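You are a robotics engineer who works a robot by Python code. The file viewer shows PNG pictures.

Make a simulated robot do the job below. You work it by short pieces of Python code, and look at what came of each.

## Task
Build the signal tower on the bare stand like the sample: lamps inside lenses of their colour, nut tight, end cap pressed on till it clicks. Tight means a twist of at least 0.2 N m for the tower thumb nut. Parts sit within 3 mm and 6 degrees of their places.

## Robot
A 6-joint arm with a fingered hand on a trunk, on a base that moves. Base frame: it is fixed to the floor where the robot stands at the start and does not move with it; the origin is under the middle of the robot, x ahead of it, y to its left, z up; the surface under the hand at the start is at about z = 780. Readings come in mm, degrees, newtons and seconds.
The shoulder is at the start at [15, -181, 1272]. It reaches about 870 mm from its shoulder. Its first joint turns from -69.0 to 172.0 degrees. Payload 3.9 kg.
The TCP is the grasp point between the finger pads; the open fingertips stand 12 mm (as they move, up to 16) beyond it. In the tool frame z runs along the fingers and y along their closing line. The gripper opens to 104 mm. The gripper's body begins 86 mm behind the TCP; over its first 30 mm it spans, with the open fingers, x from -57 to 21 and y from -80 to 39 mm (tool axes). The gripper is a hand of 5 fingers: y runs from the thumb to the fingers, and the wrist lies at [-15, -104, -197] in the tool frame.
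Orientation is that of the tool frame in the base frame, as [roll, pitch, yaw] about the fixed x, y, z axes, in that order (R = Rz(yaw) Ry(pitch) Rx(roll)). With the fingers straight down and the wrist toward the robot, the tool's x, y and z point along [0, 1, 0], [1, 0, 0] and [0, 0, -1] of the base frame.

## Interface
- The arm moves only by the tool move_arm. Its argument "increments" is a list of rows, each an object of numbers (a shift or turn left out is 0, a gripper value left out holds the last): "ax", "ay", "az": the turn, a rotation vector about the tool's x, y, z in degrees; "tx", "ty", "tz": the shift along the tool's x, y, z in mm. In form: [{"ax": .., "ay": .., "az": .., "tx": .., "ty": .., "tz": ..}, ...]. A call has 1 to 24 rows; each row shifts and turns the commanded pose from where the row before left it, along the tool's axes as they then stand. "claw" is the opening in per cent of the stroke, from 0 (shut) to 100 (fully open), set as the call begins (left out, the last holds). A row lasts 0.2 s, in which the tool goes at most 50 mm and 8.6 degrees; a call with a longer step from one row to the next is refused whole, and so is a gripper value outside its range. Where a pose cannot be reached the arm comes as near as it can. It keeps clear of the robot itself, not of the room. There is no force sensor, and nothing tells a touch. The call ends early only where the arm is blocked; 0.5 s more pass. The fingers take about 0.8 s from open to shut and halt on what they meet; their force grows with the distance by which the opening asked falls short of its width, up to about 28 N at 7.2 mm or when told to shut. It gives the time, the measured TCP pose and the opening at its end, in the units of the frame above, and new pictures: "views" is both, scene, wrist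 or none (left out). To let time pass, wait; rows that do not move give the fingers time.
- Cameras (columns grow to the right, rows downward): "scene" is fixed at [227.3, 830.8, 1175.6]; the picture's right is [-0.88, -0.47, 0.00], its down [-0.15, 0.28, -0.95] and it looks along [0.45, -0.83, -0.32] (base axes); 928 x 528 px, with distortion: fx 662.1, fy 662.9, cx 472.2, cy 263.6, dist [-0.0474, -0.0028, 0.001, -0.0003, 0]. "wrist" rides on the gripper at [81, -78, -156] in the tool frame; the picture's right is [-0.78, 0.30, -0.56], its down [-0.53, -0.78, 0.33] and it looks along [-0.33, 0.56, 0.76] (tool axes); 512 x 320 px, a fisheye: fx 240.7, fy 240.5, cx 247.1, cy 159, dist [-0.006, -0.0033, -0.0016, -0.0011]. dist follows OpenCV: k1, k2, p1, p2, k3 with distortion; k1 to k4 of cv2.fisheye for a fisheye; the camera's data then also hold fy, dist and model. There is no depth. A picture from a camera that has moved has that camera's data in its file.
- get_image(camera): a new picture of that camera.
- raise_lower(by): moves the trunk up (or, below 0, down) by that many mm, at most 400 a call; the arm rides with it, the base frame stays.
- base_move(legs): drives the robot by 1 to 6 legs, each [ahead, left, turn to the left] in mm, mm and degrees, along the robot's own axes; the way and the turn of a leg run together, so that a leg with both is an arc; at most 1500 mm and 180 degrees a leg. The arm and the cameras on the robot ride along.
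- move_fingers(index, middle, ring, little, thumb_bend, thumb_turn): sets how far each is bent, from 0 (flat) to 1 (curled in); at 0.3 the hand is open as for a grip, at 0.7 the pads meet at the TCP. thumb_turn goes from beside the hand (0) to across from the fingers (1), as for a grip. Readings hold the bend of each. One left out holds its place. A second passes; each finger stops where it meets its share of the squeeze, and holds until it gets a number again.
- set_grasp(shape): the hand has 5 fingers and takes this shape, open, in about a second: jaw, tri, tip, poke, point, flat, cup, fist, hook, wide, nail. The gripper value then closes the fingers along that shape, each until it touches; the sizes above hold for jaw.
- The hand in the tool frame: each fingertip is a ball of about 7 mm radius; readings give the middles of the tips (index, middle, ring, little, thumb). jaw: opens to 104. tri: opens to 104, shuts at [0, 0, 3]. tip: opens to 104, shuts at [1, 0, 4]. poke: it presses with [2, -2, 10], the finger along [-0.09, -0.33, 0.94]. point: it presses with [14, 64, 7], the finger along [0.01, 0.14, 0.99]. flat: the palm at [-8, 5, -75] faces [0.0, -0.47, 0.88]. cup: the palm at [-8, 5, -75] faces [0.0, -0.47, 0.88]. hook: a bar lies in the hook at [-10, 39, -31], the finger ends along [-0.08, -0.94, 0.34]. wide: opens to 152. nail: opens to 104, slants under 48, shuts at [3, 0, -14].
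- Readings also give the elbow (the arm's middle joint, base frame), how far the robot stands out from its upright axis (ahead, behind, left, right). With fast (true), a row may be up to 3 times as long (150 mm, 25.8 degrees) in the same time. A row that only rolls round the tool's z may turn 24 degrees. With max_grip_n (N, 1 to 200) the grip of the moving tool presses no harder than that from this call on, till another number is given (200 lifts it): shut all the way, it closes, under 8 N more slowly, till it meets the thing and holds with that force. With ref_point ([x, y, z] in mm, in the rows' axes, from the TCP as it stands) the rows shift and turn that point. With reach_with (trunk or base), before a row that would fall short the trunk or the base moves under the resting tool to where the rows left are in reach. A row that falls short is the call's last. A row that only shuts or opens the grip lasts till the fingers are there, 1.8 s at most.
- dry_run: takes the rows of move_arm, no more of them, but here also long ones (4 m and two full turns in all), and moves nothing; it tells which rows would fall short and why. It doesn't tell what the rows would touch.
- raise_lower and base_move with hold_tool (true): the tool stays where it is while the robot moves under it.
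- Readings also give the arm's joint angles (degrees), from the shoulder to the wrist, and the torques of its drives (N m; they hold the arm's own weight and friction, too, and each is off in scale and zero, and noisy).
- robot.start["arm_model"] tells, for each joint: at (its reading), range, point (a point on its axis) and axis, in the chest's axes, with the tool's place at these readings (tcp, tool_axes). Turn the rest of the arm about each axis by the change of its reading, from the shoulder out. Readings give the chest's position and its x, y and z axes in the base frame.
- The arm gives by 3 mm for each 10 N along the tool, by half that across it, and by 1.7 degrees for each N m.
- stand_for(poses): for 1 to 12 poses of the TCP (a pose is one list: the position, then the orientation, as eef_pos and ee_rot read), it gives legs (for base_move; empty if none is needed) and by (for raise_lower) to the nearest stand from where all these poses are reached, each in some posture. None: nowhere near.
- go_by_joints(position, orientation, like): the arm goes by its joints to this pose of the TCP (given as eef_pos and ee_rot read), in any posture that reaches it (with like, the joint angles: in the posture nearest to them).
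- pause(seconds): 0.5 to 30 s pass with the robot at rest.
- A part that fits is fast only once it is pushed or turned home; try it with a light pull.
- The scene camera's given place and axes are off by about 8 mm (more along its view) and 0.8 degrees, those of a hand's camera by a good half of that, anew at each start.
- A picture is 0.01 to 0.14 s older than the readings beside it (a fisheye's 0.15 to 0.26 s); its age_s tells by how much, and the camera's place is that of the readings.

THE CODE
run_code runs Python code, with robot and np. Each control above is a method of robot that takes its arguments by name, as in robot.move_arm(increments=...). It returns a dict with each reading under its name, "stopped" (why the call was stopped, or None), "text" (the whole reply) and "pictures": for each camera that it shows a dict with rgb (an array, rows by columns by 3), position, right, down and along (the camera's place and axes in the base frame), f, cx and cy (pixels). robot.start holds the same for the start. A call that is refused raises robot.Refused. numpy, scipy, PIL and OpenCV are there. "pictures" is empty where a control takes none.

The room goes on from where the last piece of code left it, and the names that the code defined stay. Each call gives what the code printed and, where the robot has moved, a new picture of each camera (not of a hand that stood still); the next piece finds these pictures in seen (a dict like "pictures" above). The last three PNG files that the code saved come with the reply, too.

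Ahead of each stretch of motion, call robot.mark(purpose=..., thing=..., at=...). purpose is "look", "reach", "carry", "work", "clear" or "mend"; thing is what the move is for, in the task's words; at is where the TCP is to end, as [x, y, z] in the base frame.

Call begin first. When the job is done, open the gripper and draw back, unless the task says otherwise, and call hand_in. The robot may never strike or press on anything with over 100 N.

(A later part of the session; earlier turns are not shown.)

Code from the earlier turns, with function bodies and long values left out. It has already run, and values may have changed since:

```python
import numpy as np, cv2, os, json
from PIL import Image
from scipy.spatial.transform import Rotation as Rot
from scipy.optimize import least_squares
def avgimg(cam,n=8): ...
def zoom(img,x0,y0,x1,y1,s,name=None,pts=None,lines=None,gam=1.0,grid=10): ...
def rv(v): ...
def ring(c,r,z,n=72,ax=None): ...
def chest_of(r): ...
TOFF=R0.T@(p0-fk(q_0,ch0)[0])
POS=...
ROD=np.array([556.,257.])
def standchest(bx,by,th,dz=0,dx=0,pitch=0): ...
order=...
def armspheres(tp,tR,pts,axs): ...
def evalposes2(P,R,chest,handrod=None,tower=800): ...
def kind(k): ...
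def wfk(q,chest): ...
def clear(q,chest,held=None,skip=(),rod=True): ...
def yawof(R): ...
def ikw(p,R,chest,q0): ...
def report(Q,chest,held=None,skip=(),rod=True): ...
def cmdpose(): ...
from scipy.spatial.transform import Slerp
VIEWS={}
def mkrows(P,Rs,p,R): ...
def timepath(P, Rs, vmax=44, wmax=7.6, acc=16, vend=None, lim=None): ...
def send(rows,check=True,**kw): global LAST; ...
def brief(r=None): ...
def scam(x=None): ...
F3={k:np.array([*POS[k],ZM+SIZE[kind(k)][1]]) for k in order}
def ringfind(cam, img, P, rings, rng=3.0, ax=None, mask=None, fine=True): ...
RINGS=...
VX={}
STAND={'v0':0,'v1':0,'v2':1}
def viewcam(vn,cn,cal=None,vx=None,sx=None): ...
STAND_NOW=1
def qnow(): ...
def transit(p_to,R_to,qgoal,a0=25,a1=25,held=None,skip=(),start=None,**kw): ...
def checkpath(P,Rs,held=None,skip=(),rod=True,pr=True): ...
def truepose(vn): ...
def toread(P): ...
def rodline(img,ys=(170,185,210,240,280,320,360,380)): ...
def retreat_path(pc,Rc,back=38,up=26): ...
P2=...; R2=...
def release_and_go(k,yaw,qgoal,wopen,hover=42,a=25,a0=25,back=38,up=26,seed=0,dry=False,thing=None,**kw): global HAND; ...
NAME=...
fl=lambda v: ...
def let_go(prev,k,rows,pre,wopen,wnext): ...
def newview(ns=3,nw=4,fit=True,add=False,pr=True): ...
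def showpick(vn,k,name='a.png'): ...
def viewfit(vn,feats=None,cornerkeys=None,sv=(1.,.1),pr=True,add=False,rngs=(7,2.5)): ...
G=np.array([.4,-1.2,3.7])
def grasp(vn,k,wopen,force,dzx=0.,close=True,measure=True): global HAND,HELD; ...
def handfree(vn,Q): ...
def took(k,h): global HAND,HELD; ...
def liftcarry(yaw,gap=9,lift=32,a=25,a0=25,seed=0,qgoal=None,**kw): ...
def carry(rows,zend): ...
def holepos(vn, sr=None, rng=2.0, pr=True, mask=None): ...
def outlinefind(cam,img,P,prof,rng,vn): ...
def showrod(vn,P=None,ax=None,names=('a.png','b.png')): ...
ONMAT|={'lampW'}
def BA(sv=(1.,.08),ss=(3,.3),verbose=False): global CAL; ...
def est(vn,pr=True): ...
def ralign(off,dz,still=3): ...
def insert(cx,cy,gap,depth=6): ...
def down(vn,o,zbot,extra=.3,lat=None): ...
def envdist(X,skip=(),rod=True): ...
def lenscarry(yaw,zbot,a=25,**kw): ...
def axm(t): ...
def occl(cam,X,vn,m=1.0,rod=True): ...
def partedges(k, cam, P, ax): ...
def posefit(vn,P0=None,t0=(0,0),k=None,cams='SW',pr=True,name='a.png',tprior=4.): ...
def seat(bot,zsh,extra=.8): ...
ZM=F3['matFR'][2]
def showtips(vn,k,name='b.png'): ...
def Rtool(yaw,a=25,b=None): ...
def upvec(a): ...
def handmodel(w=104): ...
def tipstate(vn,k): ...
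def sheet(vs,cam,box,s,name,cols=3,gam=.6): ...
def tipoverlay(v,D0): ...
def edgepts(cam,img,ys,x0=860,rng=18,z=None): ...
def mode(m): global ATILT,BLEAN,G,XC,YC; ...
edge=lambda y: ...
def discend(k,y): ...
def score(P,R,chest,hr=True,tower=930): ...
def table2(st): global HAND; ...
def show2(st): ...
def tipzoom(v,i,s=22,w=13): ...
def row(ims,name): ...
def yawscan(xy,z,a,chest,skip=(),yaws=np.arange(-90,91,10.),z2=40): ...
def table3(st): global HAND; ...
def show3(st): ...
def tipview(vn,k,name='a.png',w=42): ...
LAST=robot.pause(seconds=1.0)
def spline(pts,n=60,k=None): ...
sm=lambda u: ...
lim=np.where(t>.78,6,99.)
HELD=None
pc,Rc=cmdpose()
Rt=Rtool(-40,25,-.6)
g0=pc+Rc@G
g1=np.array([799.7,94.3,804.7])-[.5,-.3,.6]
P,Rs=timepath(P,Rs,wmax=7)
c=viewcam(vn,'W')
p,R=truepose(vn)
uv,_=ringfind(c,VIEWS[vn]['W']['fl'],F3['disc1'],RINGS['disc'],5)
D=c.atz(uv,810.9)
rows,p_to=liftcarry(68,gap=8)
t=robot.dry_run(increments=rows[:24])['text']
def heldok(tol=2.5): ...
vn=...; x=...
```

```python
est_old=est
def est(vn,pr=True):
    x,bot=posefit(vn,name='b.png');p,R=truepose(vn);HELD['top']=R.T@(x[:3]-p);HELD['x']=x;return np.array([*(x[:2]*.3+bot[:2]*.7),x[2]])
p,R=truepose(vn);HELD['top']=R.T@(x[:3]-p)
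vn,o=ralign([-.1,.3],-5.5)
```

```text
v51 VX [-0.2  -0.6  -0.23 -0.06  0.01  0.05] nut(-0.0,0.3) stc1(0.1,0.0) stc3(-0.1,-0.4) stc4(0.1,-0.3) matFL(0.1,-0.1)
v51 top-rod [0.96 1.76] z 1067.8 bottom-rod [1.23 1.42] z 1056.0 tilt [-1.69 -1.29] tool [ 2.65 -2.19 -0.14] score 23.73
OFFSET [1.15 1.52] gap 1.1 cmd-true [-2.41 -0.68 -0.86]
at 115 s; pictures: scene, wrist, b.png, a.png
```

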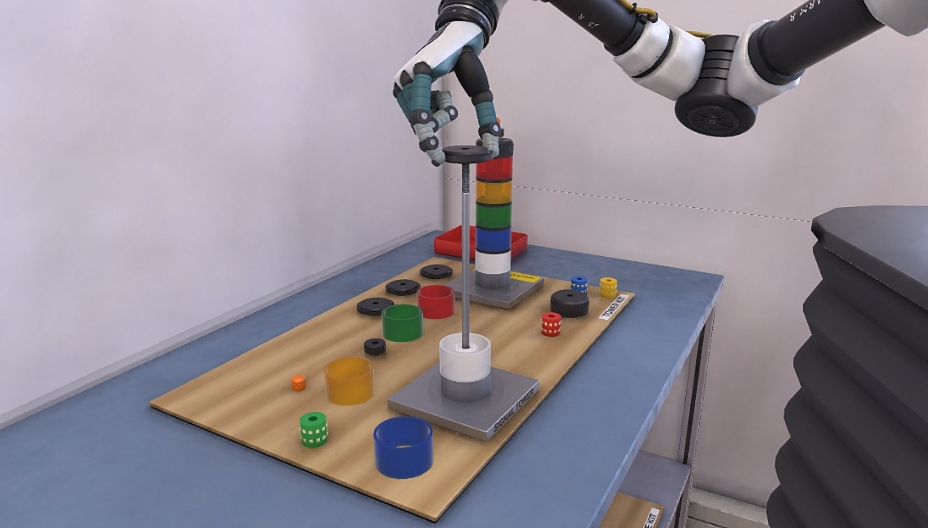

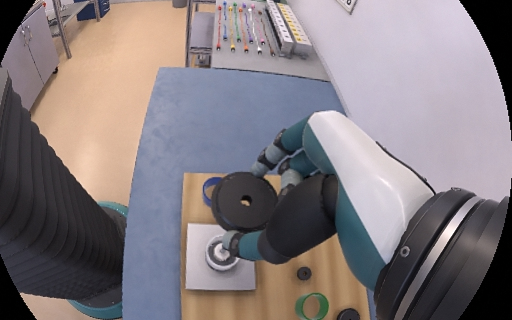

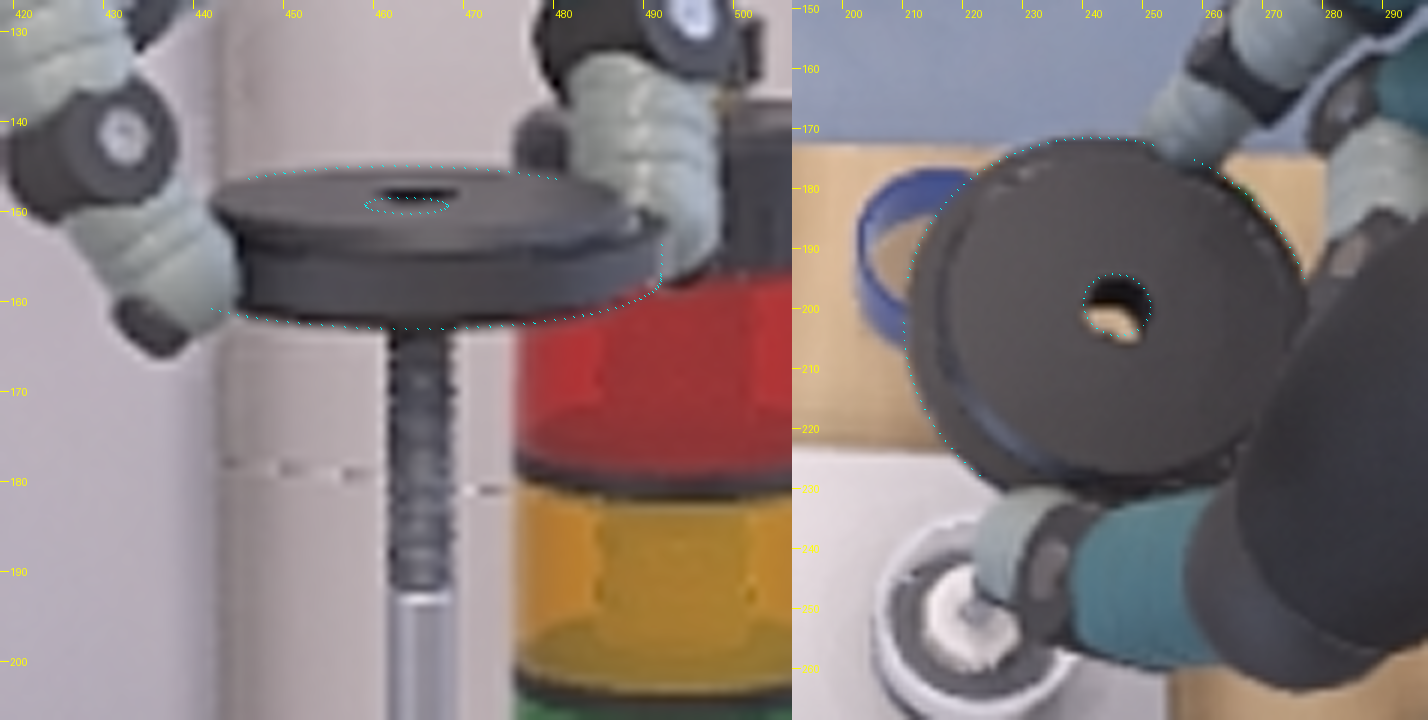

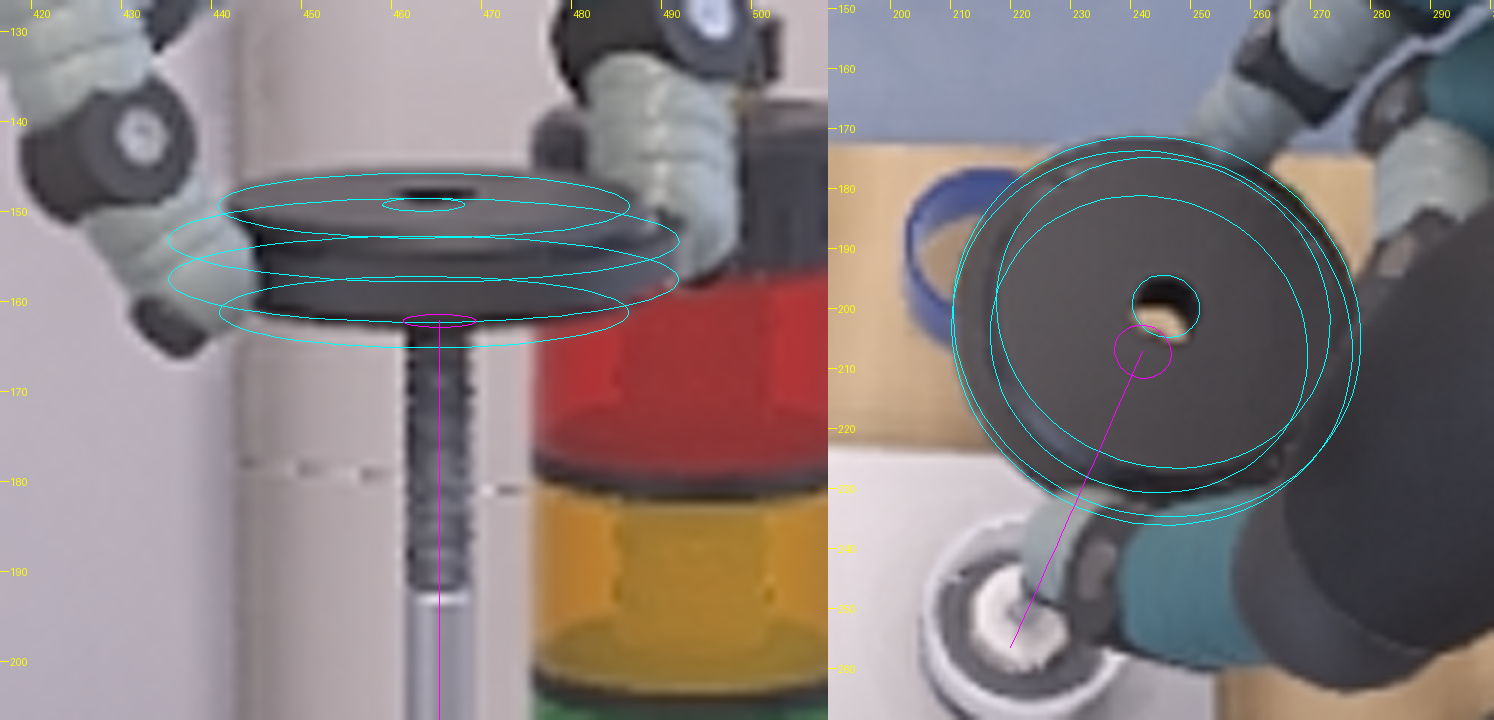

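```python
def holetri(vn,P0=None,name='b.png',pr=True):
    p,R=truepose(vn);P0=p+R@HELD['top'] if P0 is None else P0;w=viewcam(vn,'W');s=scam();k=kind(HELD['k'])
    uw,_=ringfind(w,VIEWS[vn]['W']['fl'],P0,[(4.5,0,0)]+([(28,-3.8,0)] if False else []),2.2)
    if 'uvh' in HELD and np.abs(uw-HELD['uvh']).max()>1.2: print('wrist hole moved',uw-HELD['uvh'])
    P1=w.atz(uw,P0[2]);us,_=ringfind(s,VIEWS[vn]['S']['fl'],P1,[(4.5,0,1)],2.5)
    so=least_squares(lambda P:np.r_[w.proj(P)-uw,s.proj(P)-us],P1);Q=so.x
    if pr:print(vn,'hole-rod',(Q-F3['rodtop']).round(2),'res',so.fun.round(2),'uv',uw,us,'tool',R.T@(Q-p))
    u=s.proj(Q);a=zoom(VIEWS[vn]['S']['fl'],u[0]-42,u[1]-20,u[0]+42,u[1]+50,10,lines=[s.proj(ring(Q,4.5,0)),(s.proj(ring(F3['rodtop'],4,0)),(255,0,255))],gam=.7)
    b=zoom(VIEWS[vn]['W']['fl'],uw[0]-25,uw[1]-25,uw[0]+25,uw[1]+25,14,lines=[w.proj(ring(Q,4.5,0)),(w.proj(ring(F3['rodtop'],3.2,0)),(255,0,255))],gam=.6);row([a,b],name);return Q
HELD['top']=np.array([2.9,-3.7,-2.3])
for v in ('v50','v51'):Q=holetri(v)
```

```text
v50 hole-rod [-0.35  0.02 19.46] res [-0.04  0.03 -0.06 -0.02] uv [246.02 200.04] [465.77 142.57] tool [ 3.32 -3.79 -2.39]
v51 hole-rod [ 0.65  0.56 14.2 ] res [-0.38  0.23 -0.52 -0.19] uv [246.08 199.84] [465.07 148.1 ] tool [ 3.05 -3.41 -1.38]
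at 115 s; pictures: b.png
```

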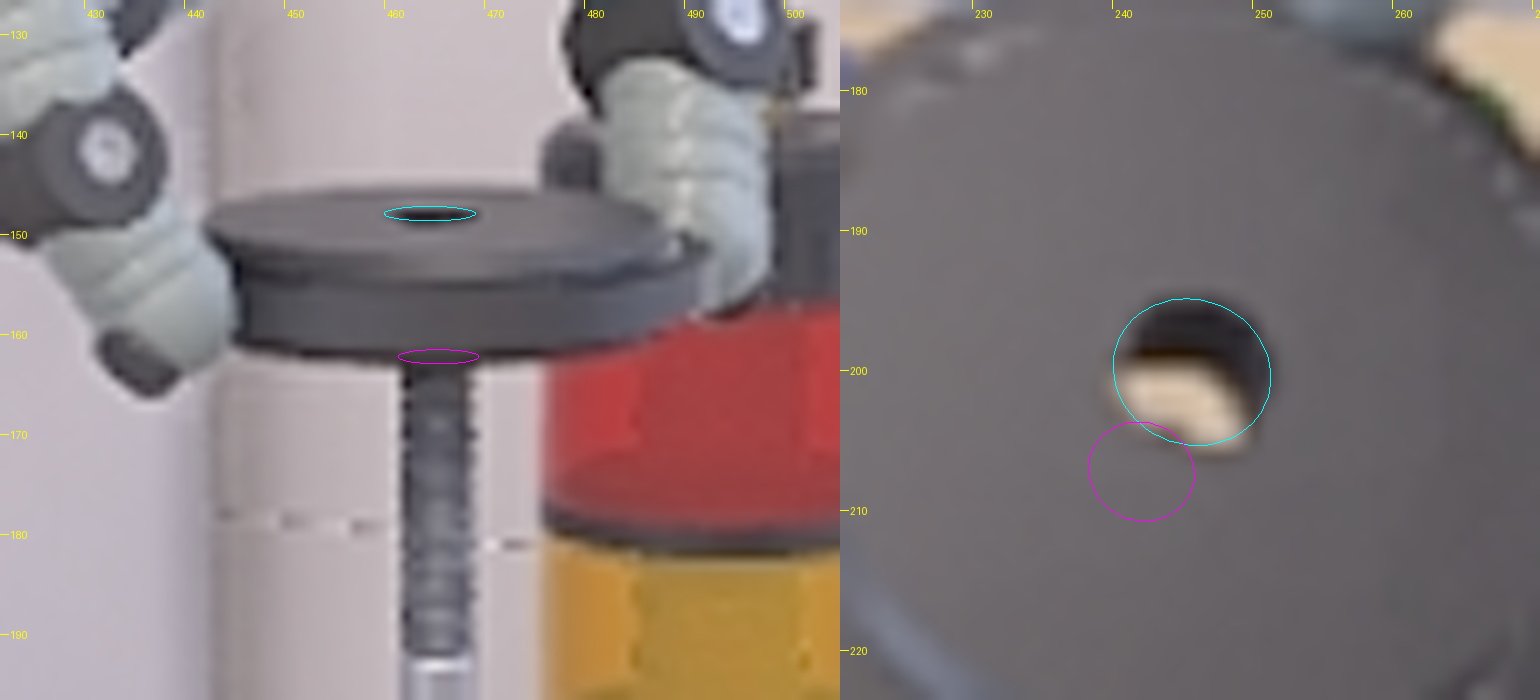

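```python
def est(vn,pr=True):
    Q=holetri(vn);p,R=truepose(vn);return Q
HELD['top']=np.array([3.15,-3.65,-2.1])
vn,o,cm=insert(-.4,-.4,2.4,depth=8)
```

```text
v52 VX [-0.61  0.17  0.07  0.03  0.06 -0.01] nut(0.1,-0.1) stc1(-0.1,-0.1) stc3(-0.1,0.1) stc4(0.0,0.0) matFL(0.1,0.3)
v52 hole-rod [0.44 0.08 2.32] res [-0.03  0.02 -0.04 -0.01] uv [246.35 199.64] [465.01 159.87] tool [ 3.02 -3.18 -2.12]
OFFSET [0.44 0.08] gap -9.5 hand sank 12.5 cmd-true [-2.2  -0.56  1.28]
t 116.1 p [ 558.2  259.6 1054.9] yaw 68.1 up [ 0.42  0.01 -0.91] w 49.6 tips [-0.5, 29.1, 3.1] [1.2, -35.8, 3.3] q [20.4, 58.4, 0.0, 111.9, 98.0, -86.8, -2.7] tq [9.8, 11.41, -0.91, 3.34, -0.09, 0.64, 0.04]
at 116 s; pictures: scene, wrist, b.png, a.png
```

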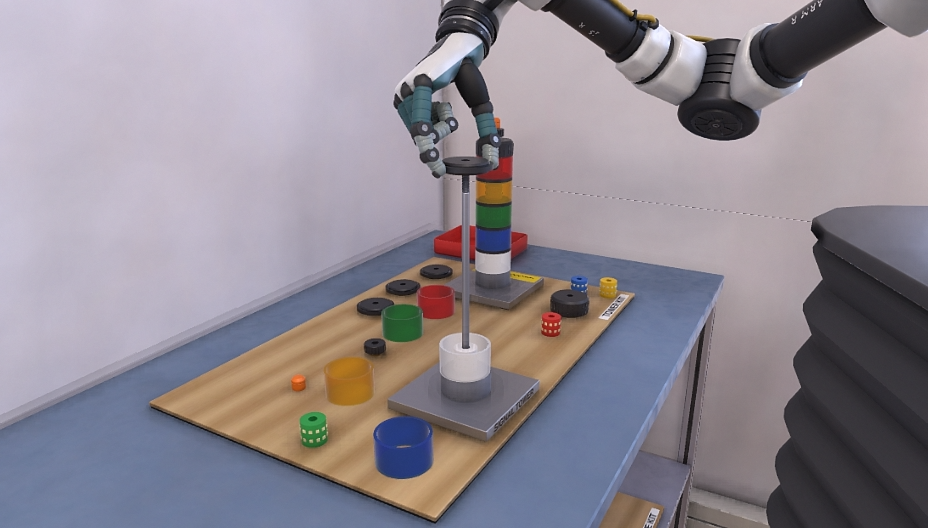

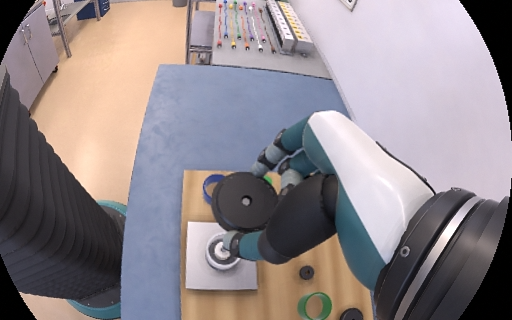

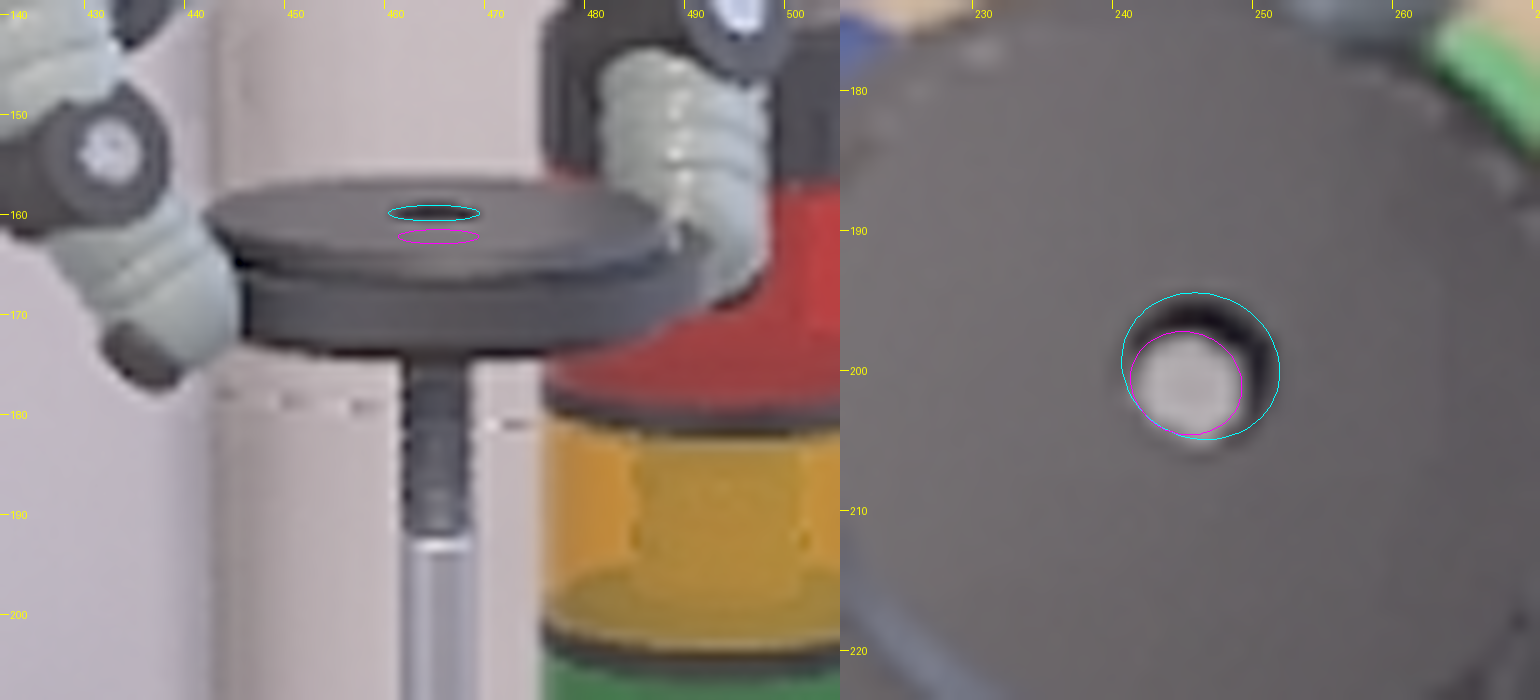

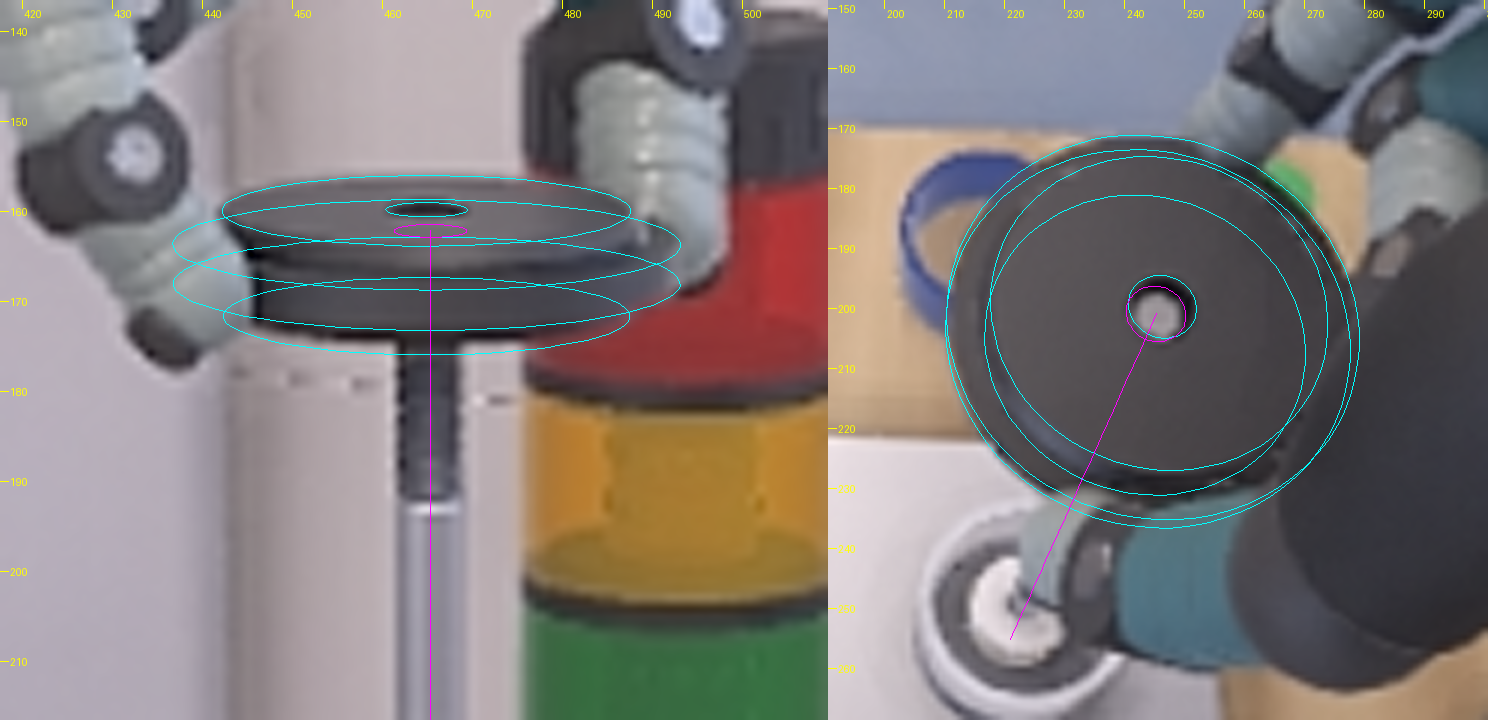

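```python
def down2(vn,o,ztop,extra=.3,lat=None,slow=9,vmax=24):
    z0=F3['rodtop'][2]+o[2];dz=ztop-z0-extra;lat=-o[:2]*.8 if lat is None else lat
    pc,Rc=cmdpose();t=np.linspace(0,1,200);P=pc+np.outer(sm(t*5),[lat[0],lat[1],0])+np.outer(t,[0,0,dz]);zt=z0+t*dz
    lim=np.where(zt-HELD['h']>1021,12,99.);lim=np.where(zt<ztop+slow,4.5,lim)
    P,Rs=timepath(P,[Rc]*len(P),vmax=vmax,acc=6,lim=lim);checkpath(P,Rs,rod=False);send(mkrows(P,Rs,pc,Rc)+[{}]*3);brief()
    vn=newview(4,4);p,R=truepose(vn);T=p+R@HELD['top']
    print('top of part by hand',T-[*F3['rodtop'][:2],0],'should be',ztop,'cmd-true',P[-1]-p,'rod',rodline(VIEWS[vn]['S']['fl'],(170,185,210)))
    showrod(vn,np.array([*F3['rodtop'][:2],ztop]));return vn
vn=down2(vn,o,866.6,extra=1.2)
s=scam();u=s.proj(np.array([*F3['rodtop'][:2],860]));zoom(VIEWS[vn]['S']['fl'],u[0]-50,u[1]-40,u[0]+50,u[1]+60,10,'b.png',gam=.8)
```

```text
rows 14 ikerr 0.2 {'arm': 50, 'hand': 51, 'own': 167, 'sv': 49, 'jm': 29, 'L': 185, 'turn': 0} max dq [2. 3. 0. 2. 2. 1. 3.]
t 119.6 p [555.3 259.5 864.1] yaw 68.1 up [ 0.42  0.01 -0.91] w 49.2 tips [-0.5, 29.1, 3.1] [-1.3, -35.7, 3.4] q [9.2, 40.0, 0.0, 97.7, 79.7, -82.7, -24.0] tq [9.45, 9.99, -1.02, 5.44, 0.32, 0.22, 0.07]
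v53 VX [-0.13  0.21  0.12  0.01  0.02 -0.04] lensB(-0.1,-0.0) stc1(0.1,0.2) stc3(0.0,0.0) stc4(0.1,-0.1) matFL(0.1,0.1) matBL(-0.1,-0.2)
top of part by hand [ -2.04   0.72 867.23] should be 866.6 cmd-true [-0.17 -1.51 -0.42] rod [np.float64(-0.25), np.float64(-0.75), np.float64(0.0)]
at 120 s; pictures: scene, wrist, a.png, b.png
```

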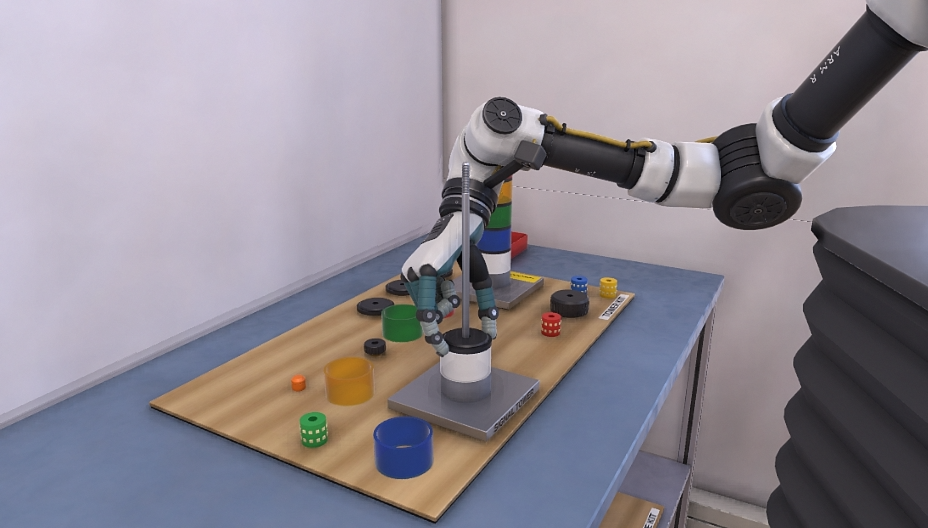

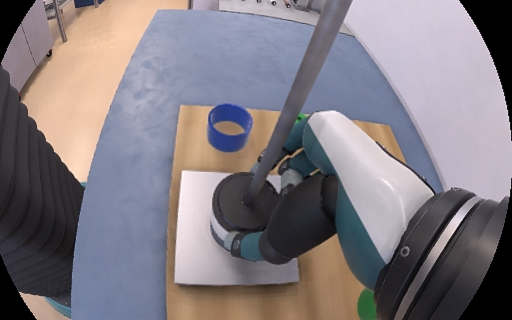

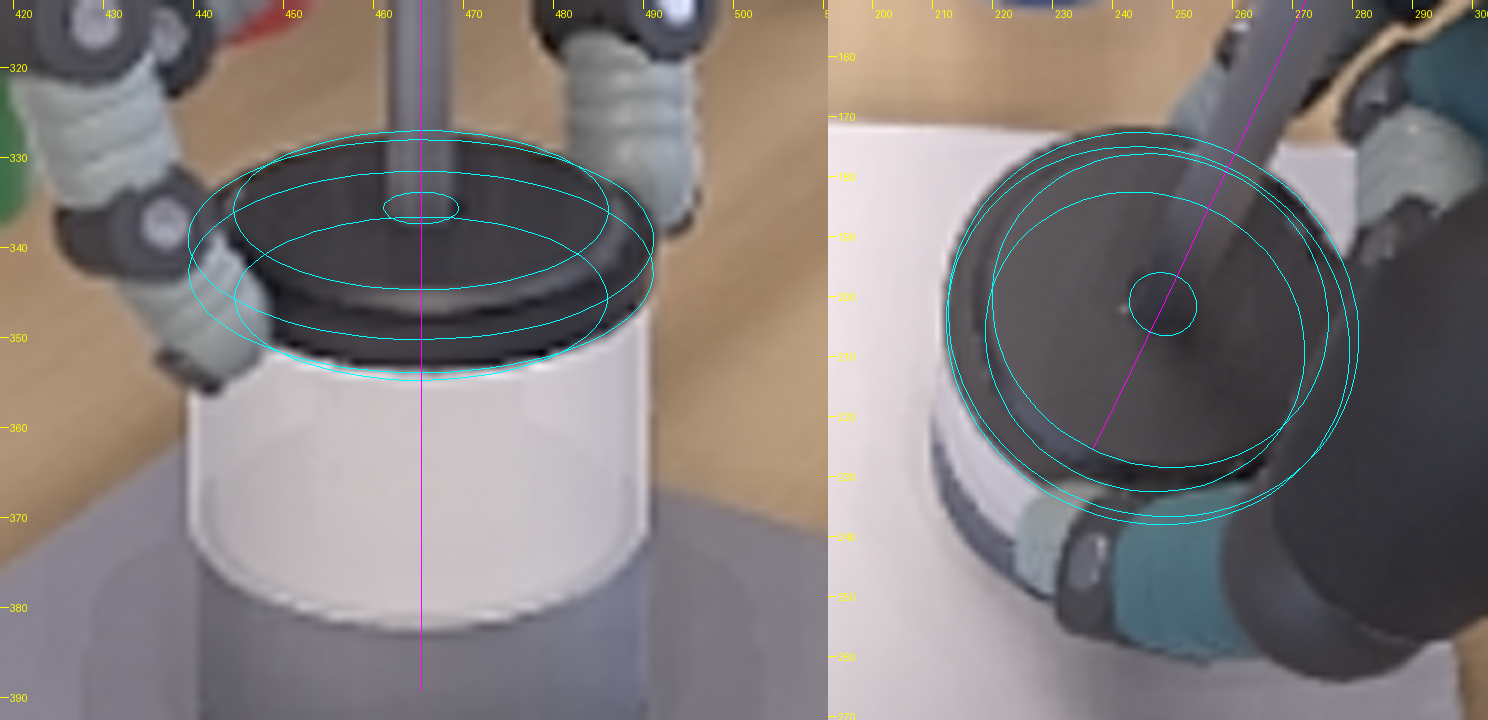

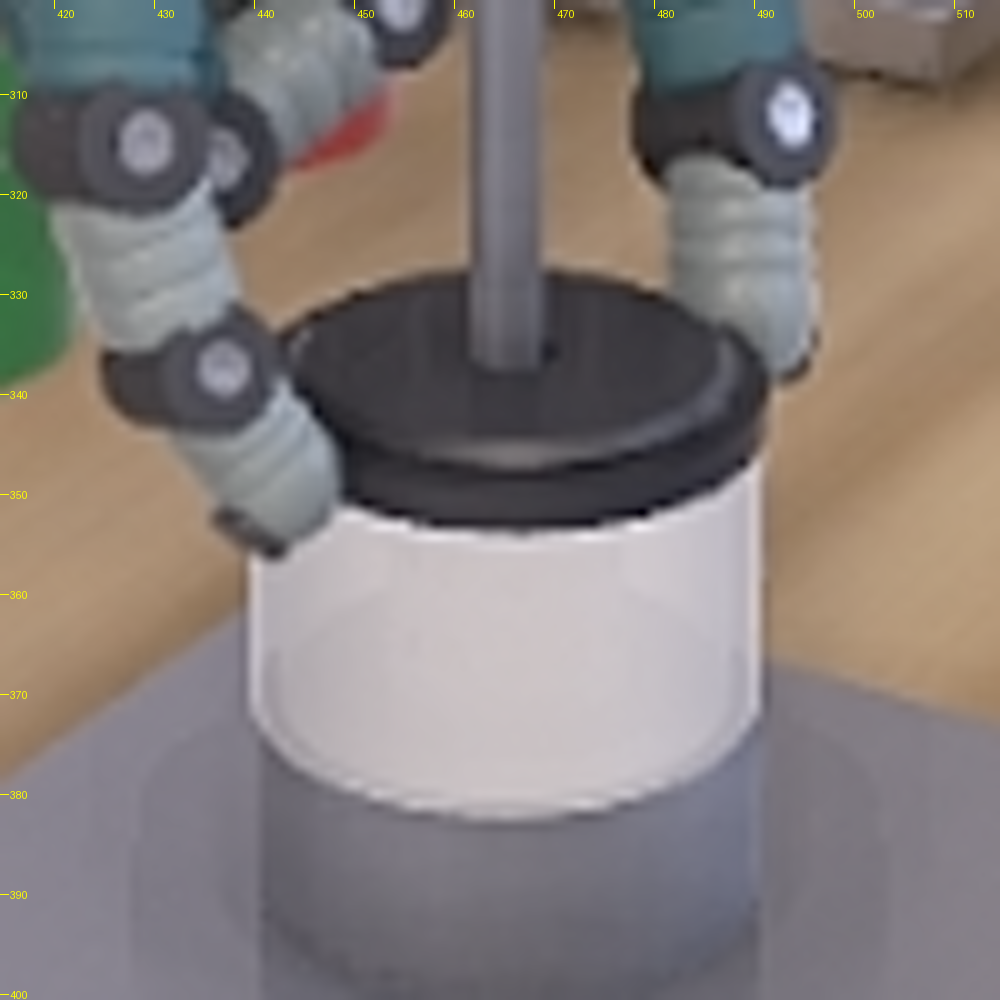

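```python
F3['disc1']=np.array([*F3['rodtop'][:2],866.6]);TOWER=866.6;BLEAN=0.
JOBS=[('disc2',0,8),('disc3',0,8),('disc4',0,8),('lampB',25,16),('lensB',0,40),('lensB',25,25),('lampG',25,16),('lensG',0,40),('lensG',25,25),('lampY',25,16),('lensY',0,40),('lensY',25,25),('lampR',25,16),('lensR',25,22),('top',25,16),('nut',0,12),('end',0,9),('end',20,9)]
TAB3={};print(' '*14,' '.join('%4s'%(j[0][0]+j[0][-1]+str(j[1])) for j in JOBS),' rod')
for by,th in [(-45,58),(-45,60),(-45,62),(-30,56),(-30,58),(-30,60),(-15,55),(-15,57),(-15,59),(0,53),(0,55),(0,57),(20,51),(20,53),(20,55)]:
    st=(58,by,th);TAB3[st]=T=table3(st);print('%-14s'%str(st),' '.join('%4d'%max(v.max(),-9) for v in T.values()))
show3((58,-30,58))
```

```text
d20  d30  d40 lB25  lB0 lB25 lG25  lG0 lG25 lY25  lY0 lY25 lR25 lR25 tp25  nt0  ed0 ed20  rod
(58, -45, 58)    87   59   32   56   50   29   15   77   79   41   35   53   70   36   69   97   -9    3   66
(58, -45, 60)    87   65   35   42   55   29   28   77   79   37   35   53   70   37   68   92   -9   26   66
(58, -45, 62)    87   60   38   27   61   40   30   80   79   33   35   62   69   39   63   88    3   27   66
(58, -30, 56)    87   60   28   53   44   23   27   77   79   41   34   54   71   35   69   98   -9    2   63
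(58, -30, 58)    87   68   29   39   52   29   30   77   79   37   34   57   68   36   67   95   -9   26   66
(58, -30, 60)    87   64   32   30   55   36   30   78   79   34   35   66   70   37   62   89    2   26   66
(58, -15, 55)    87   65   27   43   42   21   30   77   79   42   34   55   68   34   68   98   -9   26   65
(58, -15, 57)    87   69   28   40   50   27   30   77   79   41   34   65   69   35   63   96    2   26   66
(58, -15, 59)    87   65   30    8   55   33   40   78   79   33   40   73   69   37   59   90   19   33   66
(58, 0, 53)      87   64   27   45   40   15   30   77   79   45   34   58   67   33   67   98    0   25   61
(58, 0, 55)      87   71   28   45   44   21   39   77   79   40   37   68   70   34   62   98   12   25   66
(58, 0, 57)      87   68   29   14   53   28   47   77   79   27   43   73   67   36   58   94   18   41   66
(58, 20, 51)     87   66   27   52   38   14   46   77   79   44   41   65   69   32   68   98    0   25   60
(58, 20, 53)     87   71   27   34   40   16   47   77   79   39   45   72   68   33   65   98   15   37   66
(58, 20, 55)     87   71   28    5   48   23   47   77   79   12   45   73   68   35   61   97   19   49   66
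STAND (58, -30, 58)
          -90  -80  -70  -60  -50  -40  -30  -20  -10    0   10   20   30   40   50   60   70   80   90
 disc2/0    .    .    .    .    .   46   72   79   87   69   52   36   24   17   13    2    .    .    .
 disc3/0    .    .    .   36   68   58   40   22    4    .    .    .    .    .    .    .    .    .    .
 disc4/0    .   12    7    2    .    .    .    .    .    .    .    .    .    .    .    .   29   28    .
lampB/25    .    0   32   39    .    .    .    .    .    .    .    .    .    .    .    .    .    .    .
 lensB/0    .    .    .    .    .    .    .   40   40   41   43   47   52   40   22    4    .    .    .
lensB/25    .    .    .    .   29   29   15   11   14   10    .    .    .    .    .    .    .    .    .
lampG/25    .    .    .    .    .    .    .   30   15    .    .    .    .    .    .    .    .    .    .
 lensG/0    .    .    4    .    .    .    .    7   22   40   58   76   77   60   46   35   30   31   36
lensG/25    .    .    .    .    0   23   46   68   79   54   30    9    .    .    2    1    6    .    .
lampY/25    .    1   35   37   17    .    .    .    .    .    .    .    .    .    .    .    .    .    .
 lensY/0    .    .    .    .    .    .    .   27    9    .    .    .    .    .    .    .    .    3   34
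lensY/25    .    .    .    9    .    .    .    .    .    .    .    .    8   29   53   57    .    .    .
lampR/25    .    5   32   48   52   57   65   68   63   62   28    .    .    .    .    .    .    .    .
lensR/25    2   16   36   26   10    3    7    5    .    .    .    .    .    .    .    .    .    .    .
  top/25    .    .   23   51   67   57   52   12    .    .    .    .    .    .    .    .    .    .    .
   nut/0    .    .    .    .    .    .    .    .    .    .    .    6   23   39   55   72   88   95   86
   end/0    .    .    .    .    .    .    .    .    .    .    .    .    .    .    .    .    .    .    .
  end/20    .    .    .    .    .    .    .    .    .    .    .    3   26    .    .    .    .    .    .
     rod    .    .    .    .    6   20   28   30   27   22   18   21   34   53   66   66   61   56   38
at 120 s; pictures: none, as the robot has not moved
```

```python
HAND=handmodel(72);HELD=None
pc,Rc=cmdpose();P1,R1=retreat_path(pc,Rc,38,26);W=np.array([615,165,985.]);RW=Rtool(15,25);ch=chest_of(LAST)
qW=ikw(W,RW,ch,qnow())[0][0];print(qW)
P2,R2=transit(W,RW,qW,25,25,start=(P1[-1],Rc),tries=3)
lim=np.r_[np.full(len(P1),24.),np.full(len(P2)-1,99.)];P,Rs=timepath(np.vstack([P1,P2[1:]]),np.concatenate([R1,R2[1:]]),lim=lim,acc=13);Q=checkpath(P,Rs);checkpath(P[3:],Rs[3:]);print(np.c_[P,yawof(Rs)].round().tolist())
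rowsW=mkrows(P,Rs,pc,Rc)
def arcleg(b0,b1):
    th=np.radians(b1[2]-b0[2]);d=(rv([0,0,-b0[2]])@[b1[0]-b0[0],b1[1]-b0[1],0])[:2]
    V=lambda t:np.array([[np.sin(t),-(1-np.cos(t))],[1-np.cos(t),np.sin(t)]])/t
    v=np.linalg.solve(V(th),d);path=[(*(np.array(b0[:2])+rv([0,0,b0[2]])[:2,:2]@(V(th*f)@v*f)),b0[2]+np.degrees(th)*f) for f in np.linspace(.01,1,12)]
    return [float(v[0]),float(v[1]),float(np.degrees(th))],path
b0=LAST['robot x, y, heading'];leg,path=arcleg(b0,(57,-15,56.3));print(b0,leg)
for st in path:
    c_=standchest(*st);print(np.round(st),wfk(Q[-1:],c_)[0].round(),report(Q[-1:],c_))
```

```text
[-10.85  75.47   0.   119.13  73.97 -44.12  42.09]
Traceback (most recent call last):
  File "code111", line 4, in <module>
    P2,R2=transit(W,RW,qW,25,25,start=(P1[-1],Rc),tries=3)
          ~~~~~~~^^^^^^^^^^^^^^^^^^^^^^^^^^^^^^^^^^^^^^^^^
  File "code31", line 16, in transit
    qa=ikw(p_from,R_from,chest,qnow())[0][0];qb,e=ikw(p_to,R_to,chest,qgoal);assert e[0]<1,e
                                                                                    ^^^^^^
AssertionError: [75.68]
at 120 s; pictures: scene, wrist
```

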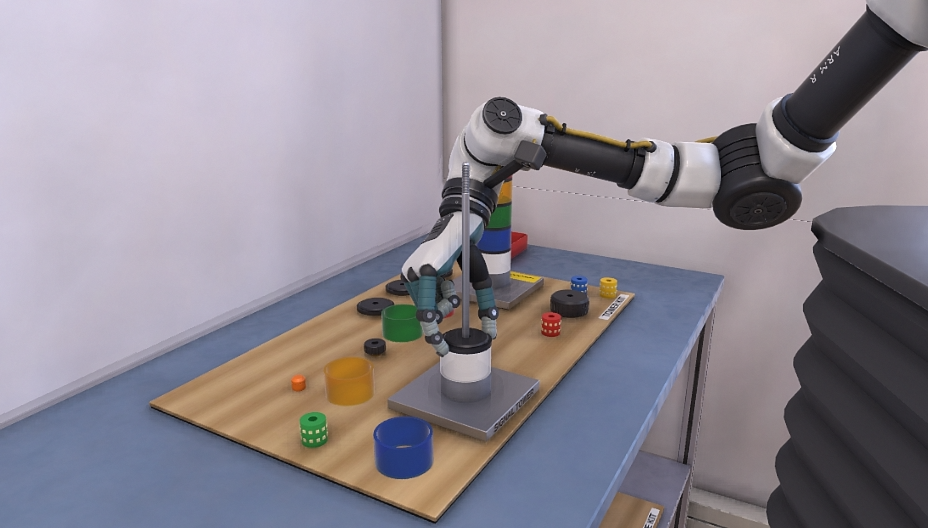

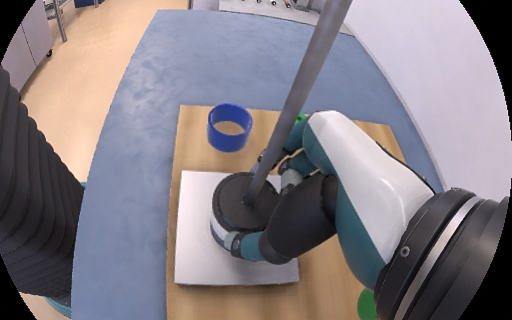

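```python
def arcleg(b0,b1):
    th=np.radians(b1[2]-b0[2]);d=(rv([0,0,-b0[2]])@[b1[0]-b0[0],b1[1]-b0[1],0])[:2]
    V=lambda t:np.array([[np.sin(t),-(1-np.cos(t))],[1-np.cos(t),np.sin(t)]])/t
    v=np.linalg.solve(V(th),d);path=[(*(np.array(b0[:2])+rv([0,0,b0[2]])[:2,:2]@(V(th*f)@v*f)),b0[2]+np.degrees(th)*f) for f in np.linspace(.01,1,12)]
    return [float(v[0]),float(v[1]),float(np.degrees(th))],path
b0=LAST['robot x, y, heading'];leg,path=arcleg(b0,(57,-15,56.3));print(b0,leg)
chB=standchest(57,-15,56.3);oB=yawscan(POS['lampB'],ZM+16,25,chB,('lampB',),yaws=np.arange(-90,111,10.))
qB=oB[-60.][0];q0=qnow();res_=[]
for x in (600,630,660,690):
  for y in (80,120,160,200):
    for z in (900,950,1000,1050):
      for yw in (-40,-20,0,20,40):
        q,e=ikw(np.array([x,y,z],float),Rtool(yw,25),ch,np.array([5,45,0,95,50,-55,30.]))
        if e[0]>1:continue
        reps=[report(q,standchest(*st)) for st in path[::2]+path[-1:]];m=min(min(r['arm'],r['hand']) for r in reps)
        if m>35 and reps[0]['sv']>30 and reps[0]['jm']>10:
            pB=wfk(q,chB)[0][0];L=np.linalg.norm([x-590,y-243,z-890])+np.linalg.norm(pB-[557,-116,850])+3*(abs(68-yw)+abs(yw+28+60));res_.append((round(L),m,x,y,z,yw,q[0].round().tolist(),pB.round().tolist()))
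res_.sort()
for r in res_[:12]:print(r)
```

```text
[51.3, 322.4, 28.6] [-225.7128748398494, -255.28226853273947, 27.7]
(842, 37, 630, 200, 950, -40, [3.0, 25.0, 0.0, 120.0, -5.0, -89.0, 82.0], [624.0, 147.0, 955.0])
(842, 39, 630, 200, 950, -20, [-6.0, 44.0, 0.0, 123.0, 17.0, -73.0, 80.0], [623.0, 147.0, 955.0])
(842, 43, 630, 200, 950, 40, [4.0, 62.0, 0.0, 102.0, 86.0, -62.0, 3.0], [623.0, 146.0, 955.0])
(842, 57, 630, 160, 950, -40, [-5.0, 40.0, 0.0, 122.0, 5.0, -84.0, 94.0], [643.0, 111.0, 955.0])
(847, 36, 660, 200, 900, 0, [-3.0, 46.0, 0.0, 108.0, 37.0, -56.0, 52.0], [650.0, 160.0, 905.0])
(849, 36, 660, 160, 900, -40, [-1.0, 33.0, 0.0, 110.0, 1.0, -76.0, 88.0], [669.0, 125.0, 905.0])
(849, 37, 660, 160, 900, -20, [-8.0, 47.0, 0.0, 111.0, 19.0, -60.0, 78.0], [669.0, 125.0, 905.0])
(878, 46, 660, 160, 950, -40, [1.0, 38.0, 0.0, 116.0, 6.0, -83.0, 89.0], [669.0, 125.0, 955.0])
(879, 45, 660, 200, 950, 20, [2.0, 59.0, 0.0, 106.0, 66.0, -55.0, 29.0], [650.0, 160.0, 955.0])
(879, 54, 660, 200, 950, 40, [14.0, 54.0, 0.0, 94.0, 82.0, -70.0, -1.0], [649.0, 160.0, 955.0])
(880, 40, 660, 200, 950, 0, [-3.0, 55.0, 0.0, 114.0, 41.0, -58.0, 59.0], [650.0, 160.0, 955.0])
(880, 51, 660, 200, 950, -20, [1.0, 41.0, 0.0, 116.0, 18.0, -74.0, 74.0], [650.0, 161.0, 955.0])
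at 120 s; pictures: none, as the robot has not moved
```

```python
for y in sorted(oB):print(y,oB[y][0].round(),oB[y][1])
q=oB[-60.][0][None];tp,tR,pts,axs=wfk(q,chB);A_,ra,Hs,rh=armspheres(tp+tR@TOFF,tR,pts,axs);print(np.c_[A_[0],ra,envdist(A_,('lampB',))[0]-ra].round())
```

```text
-80.0 [ -29.   27.    0.  116.  -15. -105.  153.] {'arm': -22, 'hand': -1, 'own': 126, 'sv': 44, 'jm': 3, 'tall': 88}
-70.0 [-34.  30.   0. 119. -16. -97. 150.] {'arm': -48, 'hand': 0, 'own': 141, 'sv': 39, 'jm': 11, 'tall': 101}
-60.0 [-41.  34.   0. 120. -16. -88. 149.] {'arm': -74, 'hand': 4, 'own': 138, 'sv': 29, 'jm': 15, 'tall': 104}
[[ 226. -149. 1232.   50.  146.]
 [ 236. -185. 1199.   42.  118.]
 [ 244. -213. 1172.   39.   93.]
 [ 252. -242. 1145.   39.   64.]
 [ 260. -270. 1118.   40.   35.]
 [ 268. -299. 1091.   47.   -1.]
 [ 258. -340. 1039.   55.  -50.]
 [ 303. -347. 1060.   55.  -57.]
 [ 308. -296. 1007.   44.    5.]
 [ 319. -259.  996.   41.   45.]
 [ 328. -227.  987.   33.   85.]
 [ 335. -204.  980.   32.  109.]
 [ 342. -181.  974.   32.  132.]
 [ 349. -158.  967.   32.  148.]
 [ 356. -135.  960.   34.  139.]
 [ 364. -107.  952.   42.  123.]
 [ 374.  -73.  943.   46.  109.]
 [ 421.  -76.  983.   46.  149.]
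 [ 453.  -95.  943.   36.  106.]]
at 120 s; pictures: none, as the robot has not moved
```

```python
s=scam();print('table corner',s.atz(np.array([723.,275.]),780),'far',s.atz(np.array([436.,231.]),780))
Image.fromarray(np.clip(VIEWS['v0']['S']['fl'],0,255).astype(np.uint8)).resize((1856,1056),Image.BICUBIC).save('a.png')
for uv in [(700,499),(760,512),(690,510),(740,520)]:print(uv,s.atz(np.array(uv,float),0),s.atz(np.array(uv,float),100))
def score(P,R,chest,hr=True,tower=930):
    q,err,ca,chd,jm=evalposes2(P,R,chest,handrod=np.full(len(P),hr),tower=tower)
    tp,tR,da,dh,ds,sv=clear(q,chest,skip=tuple(order),rod=hr)
    sc=np.minimum.reduce([ca,da.min(1),ds.min(1),chd*1.8,jm*4,(q[:,3]-12)*2.5,sv*1.6]);sc[err>1]=-99;sc[q[:,5]>-15]=-99;return sc
YW=np.arange(-90,101,10.)
TAB3={};print(' '*14,' '.join('%4s'%(j[0][0]+j[0][-1]+str(j[1])) for j in JOBS),' rod')
for by in (-15,40,100,160,220):
  for th in (25,33,41,49,57):
    st=(57,by,th);TAB3[st]=T=table3(st);print('%-14s'%str(st),' '.join('%4d'%max(v.max(),-9) for v in T.values()))
```

```text
table corner [ 368.99 -345.08  780.  ] far [ 957.78 -336.99  780.  ]
(700, 499) [ 396.05 -764.79    0.  ] [ 382.41 -628.69  100.  ]
(760, 512) [ 243.95 -784.73    0.  ] [ 243.3  -646.92  100.  ]
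(690, 510) [ 410.93 -706.35    0.  ] [ 396.02 -575.24  100.  ]
(740, 520) [ 286.87 -727.3     0.  ] [ 282.56 -594.4   100.  ]
                d20  d30  d40 lB25  lB0 lB25 lG25  lG0 lG25 lY25  lY0 lY25 lR25 lR25 tp25  nt0  ed0 ed20  rod
(57, -15, 25)    -9   -9   -9   15   -9   -9   -9   60   54    1   -9   -9   41   32   28   -9   -9   -9   25
(57, -15, 33)    -5    4   -9   18   -9   -9   -9   77   54   14   -9   10   32   30   10   55   -9   -9   24
(57, -15, 41)    54   40   10   29    4   -4   -9   77   61   24   -7   34   22   30   21   77   -9   -9   26
(57, -15, 49)    79   58   26   16   25    3   15   77   79    0   36   55   21   31   35   89   -9   -9   36
(57, -15, 57)    87   70   28   -9   41   28   30   77   79   -9   50   63   41   35   25   96    2   26   66
(57, 40, 25)     -9   -2   -9   27   -9   -9   -9   72   54   40   -9   13   63   27   42   56   -9   -9    8
(57, 40, 33)     52   25   -7   36   -9   -9    8   77   54   46    9   33   42   27   47   75   -9   -9   11
(57, 40, 41)     76   51   10   41    4   -9   28   76   73   19   33   52   43   28   46   91   -9    1   20
(57, 40, 49)     87   65   22    1   17    7   47   77   79   -9   45   69   61   31   47   98   13   25   61
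(57, 40, 57)     87   75   30   -9   45   33   65   80   79   -9   49   73   61   37   29   89   33   49   63
(57, 100, 25)    41   22   -9   68   -9   -9   -9   76   54   69    7   31   73   26   67   73   -9   -9   -9
(57, 100, 33)    69   40    0   64   -9   -9   15   77   67   39   31   51   65   26   68   89   -9   -2    8
(57, 100, 41)    87   58   25   23    3   -9   28   77   78    8   55   70   67   27   68   98    7   37   46
(57, 100, 49)    87   71   32   -9   26   18   51   77   79   -9   58   71   68   32   43   98   35   47   62
(57, 100, 57)    86   72   24   -9   35   27   69   69   80   -9   49   84   57   43   -9   88   50   68   51
(57, 160, 25)    63   23   -9   69   -9   -9   -2   77   67   68   19   49   81   26   74   88    5    4   -9
(57, 160, 33)    84   54   10   50   -9   -9    8   77   75   41   45   61   71   26   69   96   27   27   37
(57, 160, 41)    87   70   27   27   11   -9   32   77   79   -9   69   68   68   28   55   97   33   39   61
(57, 160, 49)    87   79   35   -9   15   17   59   78   79   -9   57   81   59   36   -9   98   40   57   51
(57, 160, 57)    80   71   22   -9   22    0   64   40   41   -9   51   89   30   30   -9   79   54   70   -9
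(57, 220, 25)    70   34   -9   69   -9   -5   -6   77   76   53   33   45   80   26   70   87   39   42   27
(57, 220, 33)    83   58   -7   47    2   -9   17   77   75   46   62   56   70   26   69   98   45   54   63
(57, 220, 41)    86   71   17   32    1   -9   44   77   79   18   61   67   69   30   -9   98   54   58   52
(57, 220, 49)    87   77   27   14   17    0   53   50   48   -9   53   81   32   44   -9   89   44   58   42
(57, 220, 57)    71   61   31   -9   40   10   44    6   39   -9   53   81   -9   -9   -9   58   57   74   -9
at 120 s; pictures: a.png
```

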